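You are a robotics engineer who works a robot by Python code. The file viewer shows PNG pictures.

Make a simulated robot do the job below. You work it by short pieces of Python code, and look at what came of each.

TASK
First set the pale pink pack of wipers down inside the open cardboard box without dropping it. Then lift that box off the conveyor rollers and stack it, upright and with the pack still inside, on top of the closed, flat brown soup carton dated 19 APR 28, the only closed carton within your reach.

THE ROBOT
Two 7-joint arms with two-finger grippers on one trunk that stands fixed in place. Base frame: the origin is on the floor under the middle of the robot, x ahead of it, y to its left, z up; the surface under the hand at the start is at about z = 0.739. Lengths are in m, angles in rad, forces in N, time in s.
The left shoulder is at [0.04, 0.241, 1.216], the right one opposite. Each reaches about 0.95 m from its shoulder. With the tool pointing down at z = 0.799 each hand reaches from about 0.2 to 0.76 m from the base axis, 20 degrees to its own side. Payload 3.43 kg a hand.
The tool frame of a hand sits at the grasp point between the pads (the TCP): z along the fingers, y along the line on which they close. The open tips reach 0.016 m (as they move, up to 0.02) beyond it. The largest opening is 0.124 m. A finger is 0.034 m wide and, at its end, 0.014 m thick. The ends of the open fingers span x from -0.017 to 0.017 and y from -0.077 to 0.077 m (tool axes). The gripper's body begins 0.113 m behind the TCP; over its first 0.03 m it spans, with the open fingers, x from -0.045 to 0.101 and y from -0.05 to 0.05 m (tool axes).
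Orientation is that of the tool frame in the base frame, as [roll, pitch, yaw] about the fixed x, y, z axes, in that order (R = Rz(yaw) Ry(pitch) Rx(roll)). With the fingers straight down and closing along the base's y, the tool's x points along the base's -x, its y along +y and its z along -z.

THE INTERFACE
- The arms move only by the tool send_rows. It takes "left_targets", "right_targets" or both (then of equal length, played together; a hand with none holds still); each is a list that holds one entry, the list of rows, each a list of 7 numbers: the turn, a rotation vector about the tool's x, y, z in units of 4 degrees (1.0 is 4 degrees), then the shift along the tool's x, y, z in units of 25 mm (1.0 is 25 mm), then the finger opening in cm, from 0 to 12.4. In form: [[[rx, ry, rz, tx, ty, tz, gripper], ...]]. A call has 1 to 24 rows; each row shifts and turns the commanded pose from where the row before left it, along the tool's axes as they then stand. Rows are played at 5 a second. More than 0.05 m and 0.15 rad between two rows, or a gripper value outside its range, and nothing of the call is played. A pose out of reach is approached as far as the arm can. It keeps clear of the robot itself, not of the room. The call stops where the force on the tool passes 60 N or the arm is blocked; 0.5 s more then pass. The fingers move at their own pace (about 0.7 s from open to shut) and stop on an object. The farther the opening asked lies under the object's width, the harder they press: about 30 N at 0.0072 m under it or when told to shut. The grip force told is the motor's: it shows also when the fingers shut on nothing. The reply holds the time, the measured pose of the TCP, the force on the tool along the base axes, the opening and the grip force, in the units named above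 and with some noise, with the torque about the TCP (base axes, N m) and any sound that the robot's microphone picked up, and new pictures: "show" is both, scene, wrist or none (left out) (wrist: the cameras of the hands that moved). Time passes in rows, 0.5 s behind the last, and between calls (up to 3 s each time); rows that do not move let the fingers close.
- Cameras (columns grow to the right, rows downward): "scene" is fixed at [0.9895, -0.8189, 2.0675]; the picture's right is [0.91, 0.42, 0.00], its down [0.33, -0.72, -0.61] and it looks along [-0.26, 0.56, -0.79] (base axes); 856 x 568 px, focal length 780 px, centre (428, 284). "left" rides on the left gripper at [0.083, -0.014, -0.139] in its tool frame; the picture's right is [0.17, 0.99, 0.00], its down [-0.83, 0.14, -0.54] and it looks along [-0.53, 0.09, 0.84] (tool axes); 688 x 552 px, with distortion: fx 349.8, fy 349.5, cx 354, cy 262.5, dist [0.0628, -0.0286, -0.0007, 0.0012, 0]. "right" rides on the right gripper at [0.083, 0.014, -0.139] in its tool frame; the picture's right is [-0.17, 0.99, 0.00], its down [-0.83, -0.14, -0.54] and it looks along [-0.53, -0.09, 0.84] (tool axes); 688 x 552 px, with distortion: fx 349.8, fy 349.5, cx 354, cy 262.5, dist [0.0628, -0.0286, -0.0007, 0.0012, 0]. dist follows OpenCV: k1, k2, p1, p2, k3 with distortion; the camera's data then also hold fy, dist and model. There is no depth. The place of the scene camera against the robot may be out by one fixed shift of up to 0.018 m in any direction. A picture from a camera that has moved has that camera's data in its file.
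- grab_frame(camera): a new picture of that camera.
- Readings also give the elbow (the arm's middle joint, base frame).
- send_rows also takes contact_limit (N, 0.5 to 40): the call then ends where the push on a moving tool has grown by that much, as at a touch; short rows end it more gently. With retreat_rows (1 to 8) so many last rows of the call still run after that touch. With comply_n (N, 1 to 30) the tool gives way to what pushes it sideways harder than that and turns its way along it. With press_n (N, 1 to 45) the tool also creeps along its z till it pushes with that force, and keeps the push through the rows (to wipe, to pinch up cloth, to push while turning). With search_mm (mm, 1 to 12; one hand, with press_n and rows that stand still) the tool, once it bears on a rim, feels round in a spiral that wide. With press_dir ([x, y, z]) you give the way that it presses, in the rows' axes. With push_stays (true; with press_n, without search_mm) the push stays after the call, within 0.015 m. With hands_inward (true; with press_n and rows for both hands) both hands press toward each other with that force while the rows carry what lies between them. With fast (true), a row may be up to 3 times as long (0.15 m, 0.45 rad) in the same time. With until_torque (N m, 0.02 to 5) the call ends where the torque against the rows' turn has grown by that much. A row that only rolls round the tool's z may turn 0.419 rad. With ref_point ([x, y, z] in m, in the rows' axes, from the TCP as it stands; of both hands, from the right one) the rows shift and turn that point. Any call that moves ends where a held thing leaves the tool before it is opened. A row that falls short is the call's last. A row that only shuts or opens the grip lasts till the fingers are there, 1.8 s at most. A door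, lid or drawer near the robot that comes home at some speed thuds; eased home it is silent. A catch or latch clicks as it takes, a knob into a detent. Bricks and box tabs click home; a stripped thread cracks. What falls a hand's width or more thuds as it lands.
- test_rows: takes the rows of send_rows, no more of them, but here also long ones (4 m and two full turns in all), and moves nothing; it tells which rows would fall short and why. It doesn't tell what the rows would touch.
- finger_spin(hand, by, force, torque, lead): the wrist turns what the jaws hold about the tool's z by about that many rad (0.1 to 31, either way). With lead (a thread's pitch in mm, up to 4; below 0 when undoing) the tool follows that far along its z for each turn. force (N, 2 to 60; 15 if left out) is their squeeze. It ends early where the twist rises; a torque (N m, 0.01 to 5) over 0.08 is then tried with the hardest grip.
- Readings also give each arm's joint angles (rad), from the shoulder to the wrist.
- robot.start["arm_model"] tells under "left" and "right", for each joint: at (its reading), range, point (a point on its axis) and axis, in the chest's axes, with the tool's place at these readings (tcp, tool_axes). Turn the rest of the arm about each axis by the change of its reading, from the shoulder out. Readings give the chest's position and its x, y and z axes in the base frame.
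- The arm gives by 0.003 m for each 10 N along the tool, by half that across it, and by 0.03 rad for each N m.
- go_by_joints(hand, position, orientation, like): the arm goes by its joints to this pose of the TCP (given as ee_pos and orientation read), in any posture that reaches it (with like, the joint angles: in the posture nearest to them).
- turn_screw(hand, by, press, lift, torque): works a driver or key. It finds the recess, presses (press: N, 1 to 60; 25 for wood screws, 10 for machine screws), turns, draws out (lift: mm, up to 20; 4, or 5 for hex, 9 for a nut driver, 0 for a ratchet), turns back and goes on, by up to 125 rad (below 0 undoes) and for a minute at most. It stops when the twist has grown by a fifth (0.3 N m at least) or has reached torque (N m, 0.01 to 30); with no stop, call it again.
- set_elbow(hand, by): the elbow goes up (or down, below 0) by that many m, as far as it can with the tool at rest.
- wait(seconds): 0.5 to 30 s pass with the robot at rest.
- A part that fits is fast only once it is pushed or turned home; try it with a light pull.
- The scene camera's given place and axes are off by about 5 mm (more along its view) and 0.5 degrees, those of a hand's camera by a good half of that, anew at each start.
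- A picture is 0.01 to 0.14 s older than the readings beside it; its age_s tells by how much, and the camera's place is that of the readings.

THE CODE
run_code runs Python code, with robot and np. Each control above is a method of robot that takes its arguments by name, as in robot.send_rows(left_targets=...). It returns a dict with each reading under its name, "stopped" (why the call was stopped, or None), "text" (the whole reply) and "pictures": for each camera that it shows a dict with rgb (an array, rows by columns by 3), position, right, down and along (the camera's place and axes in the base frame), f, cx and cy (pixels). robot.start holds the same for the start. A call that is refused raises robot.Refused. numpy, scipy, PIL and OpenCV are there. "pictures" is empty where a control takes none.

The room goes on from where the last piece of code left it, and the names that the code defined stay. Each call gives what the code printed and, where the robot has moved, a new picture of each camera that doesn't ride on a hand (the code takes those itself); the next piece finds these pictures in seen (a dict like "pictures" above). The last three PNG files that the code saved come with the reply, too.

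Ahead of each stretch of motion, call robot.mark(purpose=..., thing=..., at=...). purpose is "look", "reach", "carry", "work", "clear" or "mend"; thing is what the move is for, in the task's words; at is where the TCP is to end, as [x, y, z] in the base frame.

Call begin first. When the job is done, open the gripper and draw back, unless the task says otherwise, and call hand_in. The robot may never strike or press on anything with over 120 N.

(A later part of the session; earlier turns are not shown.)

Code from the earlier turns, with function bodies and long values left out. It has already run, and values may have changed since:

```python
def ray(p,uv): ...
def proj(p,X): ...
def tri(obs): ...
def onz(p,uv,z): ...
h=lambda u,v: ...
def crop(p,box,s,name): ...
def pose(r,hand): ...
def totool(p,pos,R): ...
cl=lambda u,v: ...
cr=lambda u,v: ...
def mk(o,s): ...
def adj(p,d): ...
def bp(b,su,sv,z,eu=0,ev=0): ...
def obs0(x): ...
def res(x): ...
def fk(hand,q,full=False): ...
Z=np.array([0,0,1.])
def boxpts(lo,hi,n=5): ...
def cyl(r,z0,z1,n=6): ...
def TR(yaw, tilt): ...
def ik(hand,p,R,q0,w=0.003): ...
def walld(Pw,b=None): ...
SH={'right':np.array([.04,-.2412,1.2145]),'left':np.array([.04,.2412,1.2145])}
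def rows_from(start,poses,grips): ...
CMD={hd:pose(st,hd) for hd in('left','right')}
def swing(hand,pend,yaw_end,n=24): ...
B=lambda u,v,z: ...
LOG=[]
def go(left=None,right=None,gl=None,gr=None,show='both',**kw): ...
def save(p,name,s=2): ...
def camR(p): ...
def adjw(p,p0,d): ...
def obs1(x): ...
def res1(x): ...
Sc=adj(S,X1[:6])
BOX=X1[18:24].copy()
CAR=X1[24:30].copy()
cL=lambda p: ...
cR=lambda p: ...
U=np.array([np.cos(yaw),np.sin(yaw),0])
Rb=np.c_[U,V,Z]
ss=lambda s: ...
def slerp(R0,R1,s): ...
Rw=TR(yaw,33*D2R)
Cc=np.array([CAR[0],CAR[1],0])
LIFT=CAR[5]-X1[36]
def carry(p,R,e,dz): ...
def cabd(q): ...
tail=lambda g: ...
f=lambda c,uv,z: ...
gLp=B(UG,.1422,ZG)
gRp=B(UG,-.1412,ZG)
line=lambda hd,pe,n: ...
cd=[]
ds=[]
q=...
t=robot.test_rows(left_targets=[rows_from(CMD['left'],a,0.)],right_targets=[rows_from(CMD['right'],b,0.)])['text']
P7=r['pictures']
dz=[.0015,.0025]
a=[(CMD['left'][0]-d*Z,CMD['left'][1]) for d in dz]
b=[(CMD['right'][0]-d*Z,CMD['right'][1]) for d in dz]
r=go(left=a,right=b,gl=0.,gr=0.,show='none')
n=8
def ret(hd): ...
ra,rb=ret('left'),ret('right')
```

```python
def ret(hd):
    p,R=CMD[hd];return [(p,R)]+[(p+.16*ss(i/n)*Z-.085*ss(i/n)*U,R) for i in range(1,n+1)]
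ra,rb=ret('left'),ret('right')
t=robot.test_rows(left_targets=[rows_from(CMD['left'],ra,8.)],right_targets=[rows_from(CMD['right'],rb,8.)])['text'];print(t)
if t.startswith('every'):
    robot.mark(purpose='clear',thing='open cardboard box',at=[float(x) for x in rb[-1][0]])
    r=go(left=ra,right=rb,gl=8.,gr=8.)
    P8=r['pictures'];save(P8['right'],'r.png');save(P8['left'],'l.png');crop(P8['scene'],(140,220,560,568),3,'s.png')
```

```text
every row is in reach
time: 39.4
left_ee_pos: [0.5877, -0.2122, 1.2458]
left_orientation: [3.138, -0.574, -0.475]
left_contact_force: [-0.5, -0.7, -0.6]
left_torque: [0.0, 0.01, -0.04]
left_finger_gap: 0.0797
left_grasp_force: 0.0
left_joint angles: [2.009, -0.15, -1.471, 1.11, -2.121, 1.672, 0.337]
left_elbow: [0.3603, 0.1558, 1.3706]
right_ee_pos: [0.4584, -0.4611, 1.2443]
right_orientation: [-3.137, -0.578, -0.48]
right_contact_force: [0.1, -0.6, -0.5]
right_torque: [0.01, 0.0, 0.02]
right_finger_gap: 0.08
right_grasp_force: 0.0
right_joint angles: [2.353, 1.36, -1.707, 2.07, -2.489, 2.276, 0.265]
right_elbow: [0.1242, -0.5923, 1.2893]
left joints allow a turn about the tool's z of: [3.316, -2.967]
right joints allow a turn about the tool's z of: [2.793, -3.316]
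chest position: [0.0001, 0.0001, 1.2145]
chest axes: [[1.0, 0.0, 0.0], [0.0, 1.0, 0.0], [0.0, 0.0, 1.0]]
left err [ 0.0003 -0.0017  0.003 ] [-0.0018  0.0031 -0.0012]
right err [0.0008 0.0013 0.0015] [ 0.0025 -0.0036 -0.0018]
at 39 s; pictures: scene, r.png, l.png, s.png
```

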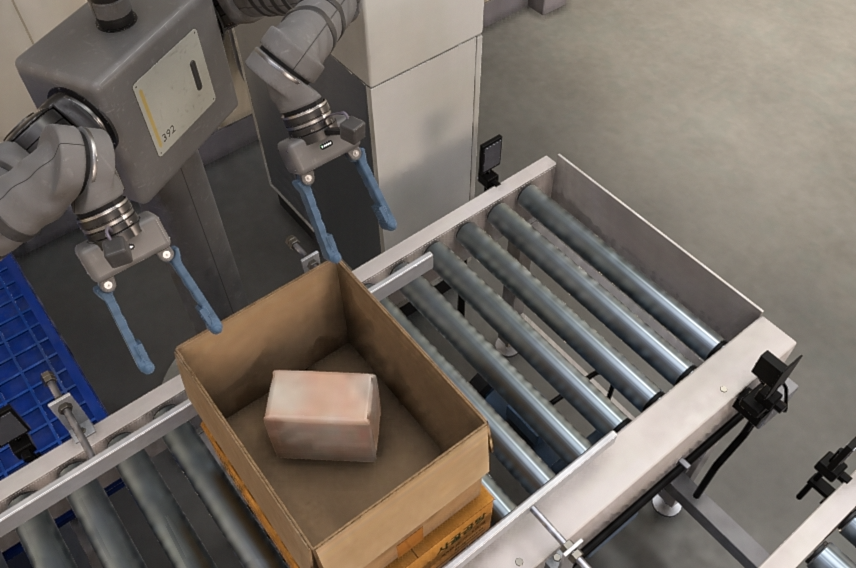

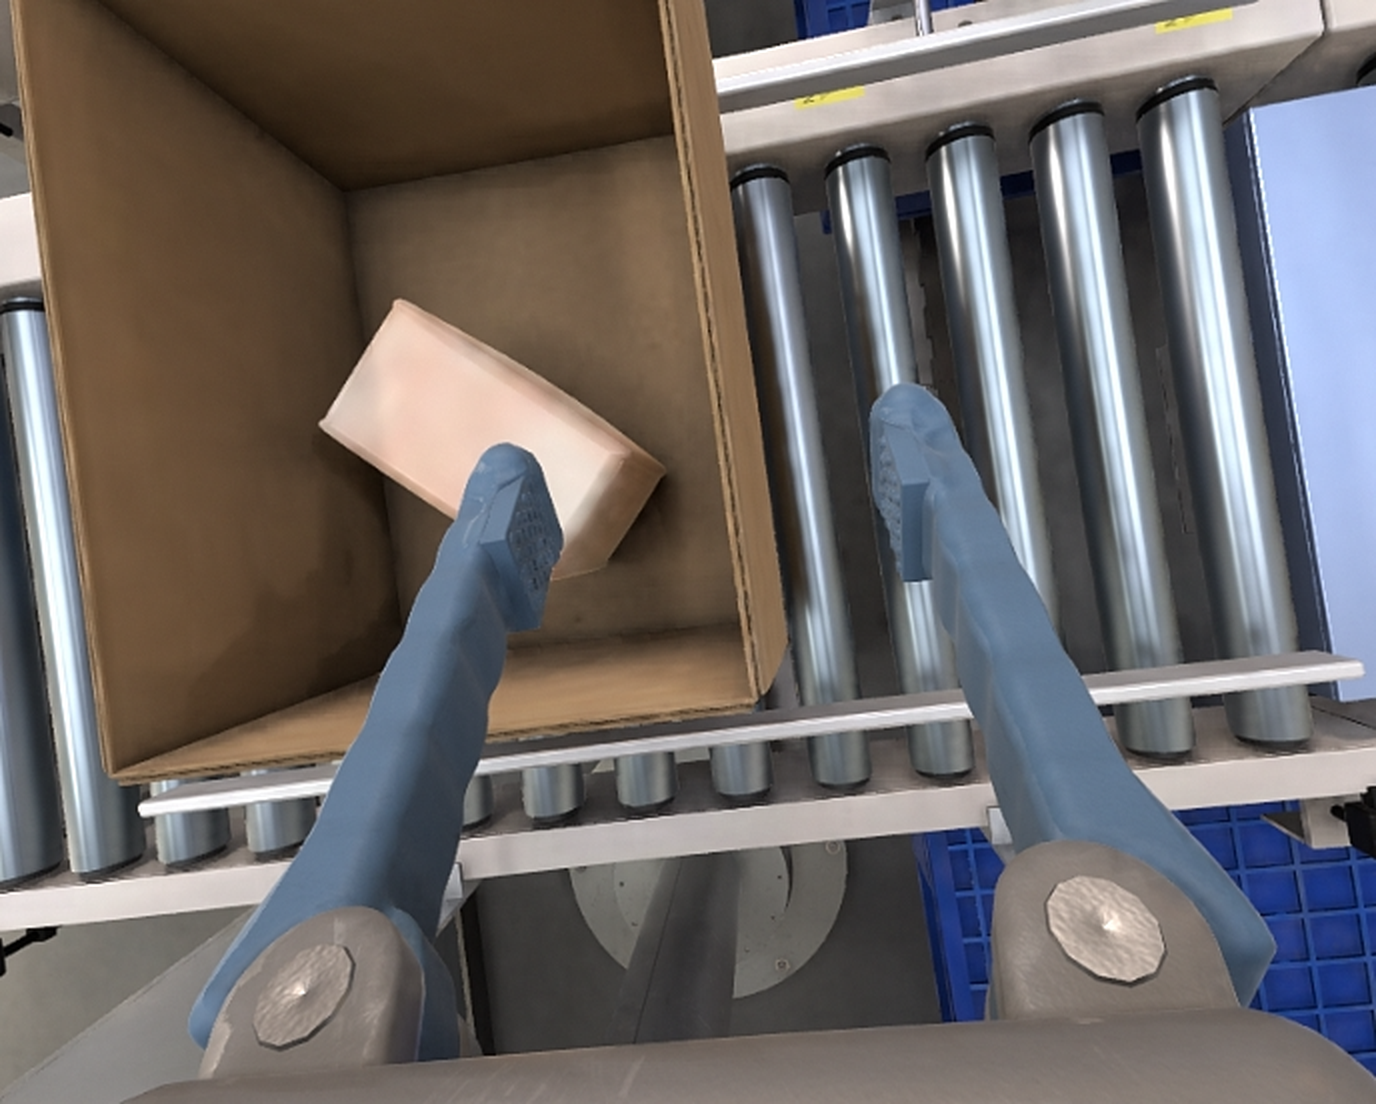

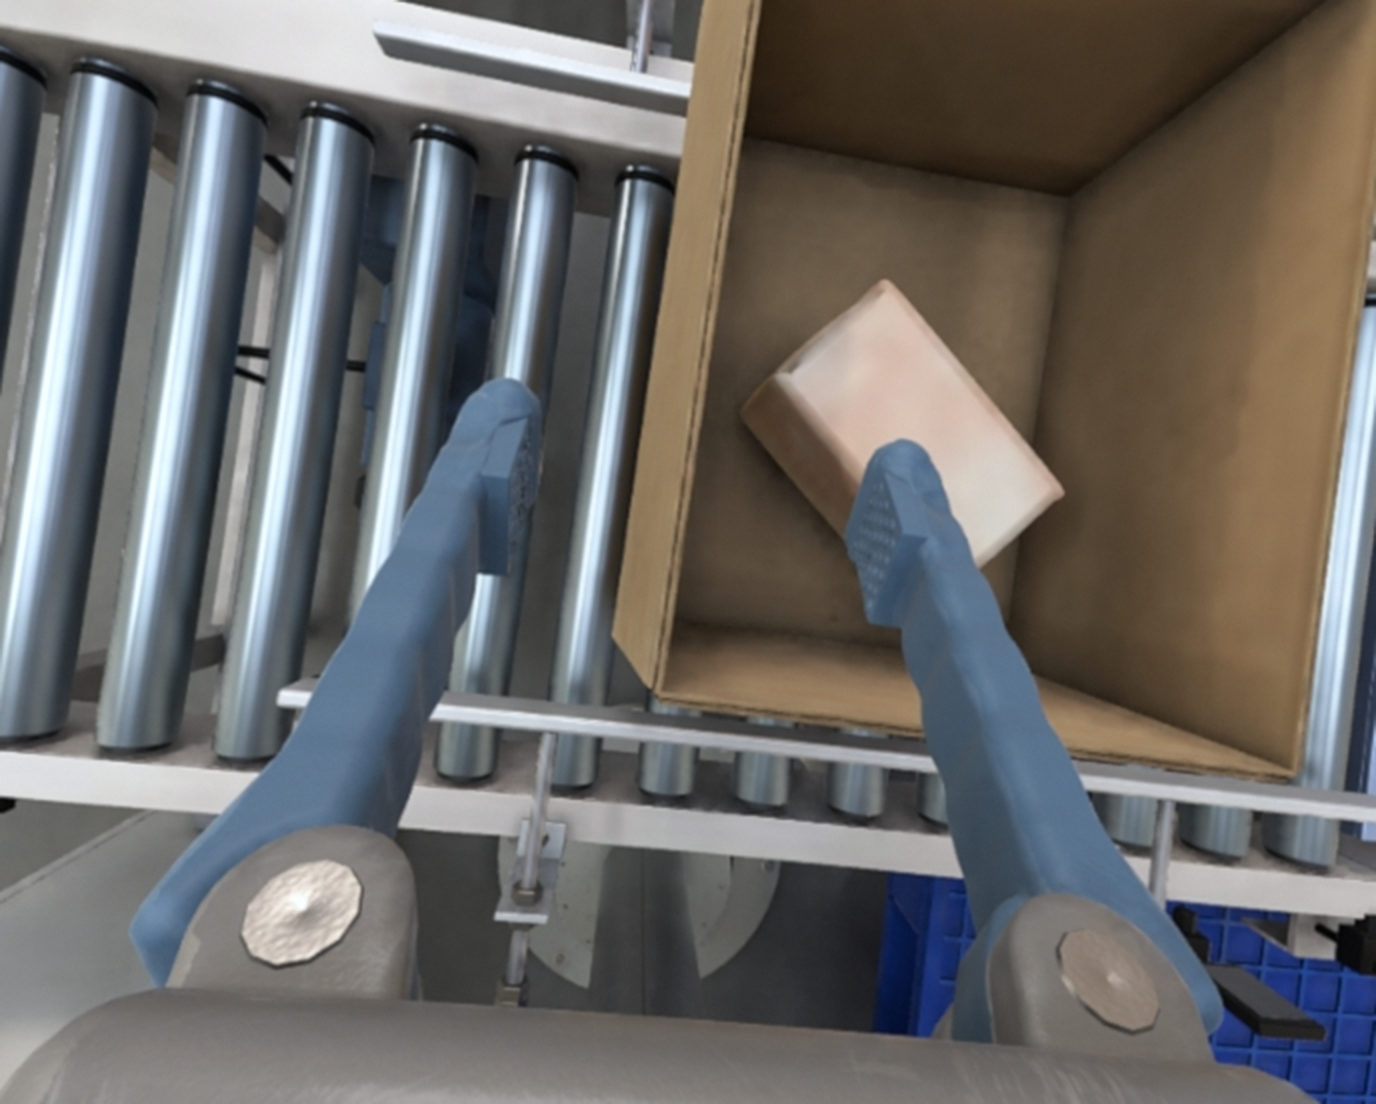

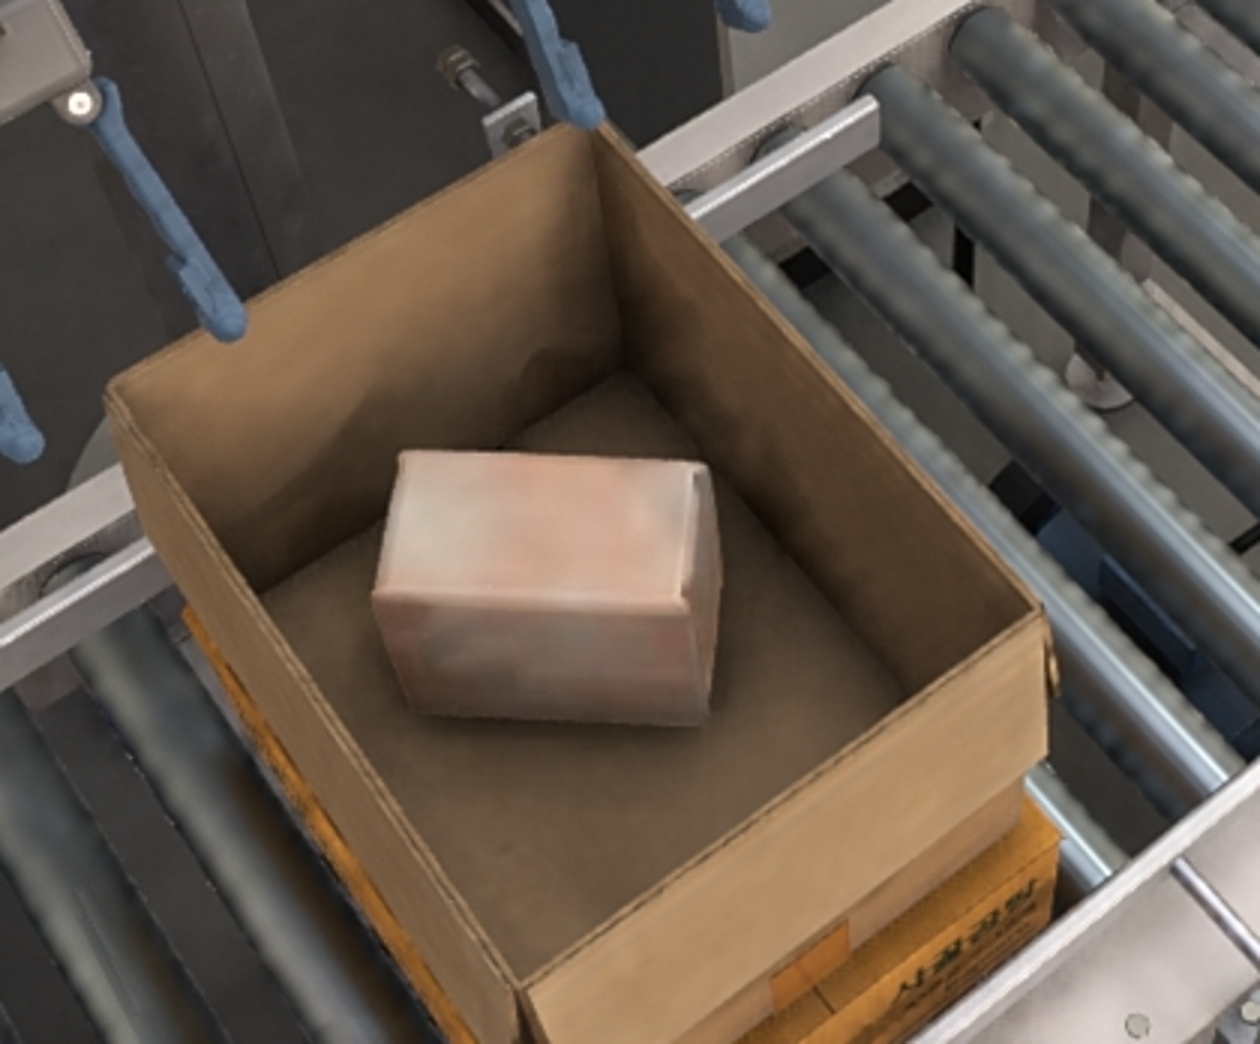

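```python
s9=robot.grab_frame(camera='scene')['pictures']['scene']
print(np.abs(s9['rgb'].astype(float)-P8['scene']['rgb'])[340:568,200:500].mean())
f9=mk((140,220),3);zt_=BOX[5]+.132
c=[(onz(Sc,f9(*uv),zt_)-Cc)@Rb for uv in[(113,388),(1032,608),(522,980)]];print(c,(c[0]+c[1])/2)
print('carton corner shift',onz(Sc,f9(1062,838),CAR[5])-bp(CAR,1,1,CAR[5]))
print([l for x in LOG for l in x['text'].split('\n') if 'sound' in l or 'thud' in l])
save(s9,'s.png',1)
```

```text
0.8132943469785575
[array([-0.1823, -0.1356,  1.1208]), array([0.1818, 0.1325, 1.1208]), array([ 0.1799, -0.1384,  1.1208])] [-0.0002 -0.0016  1.1208]
carton corner shift [-0.0004 -0.0012  0.    ]
[]
at 39 s; pictures: s.png
```

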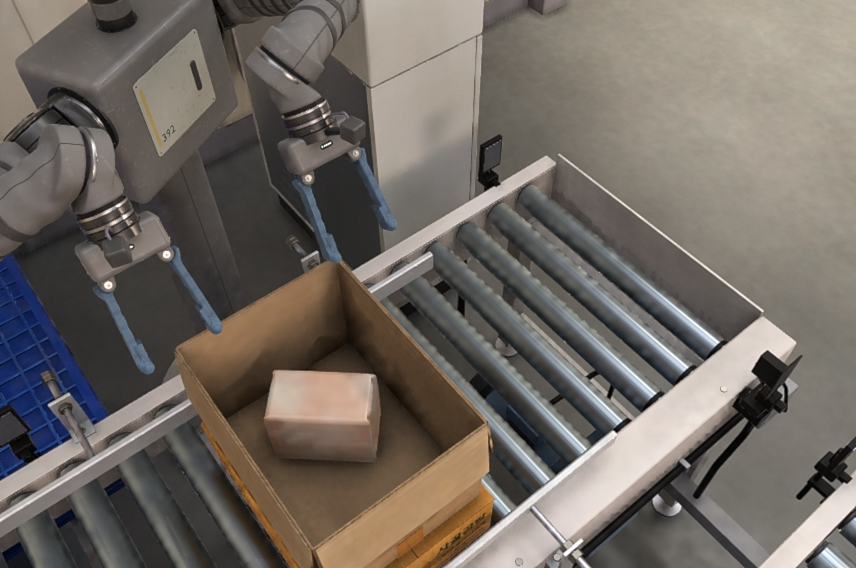

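Request:
hand_in()

```text
Handed in.
```

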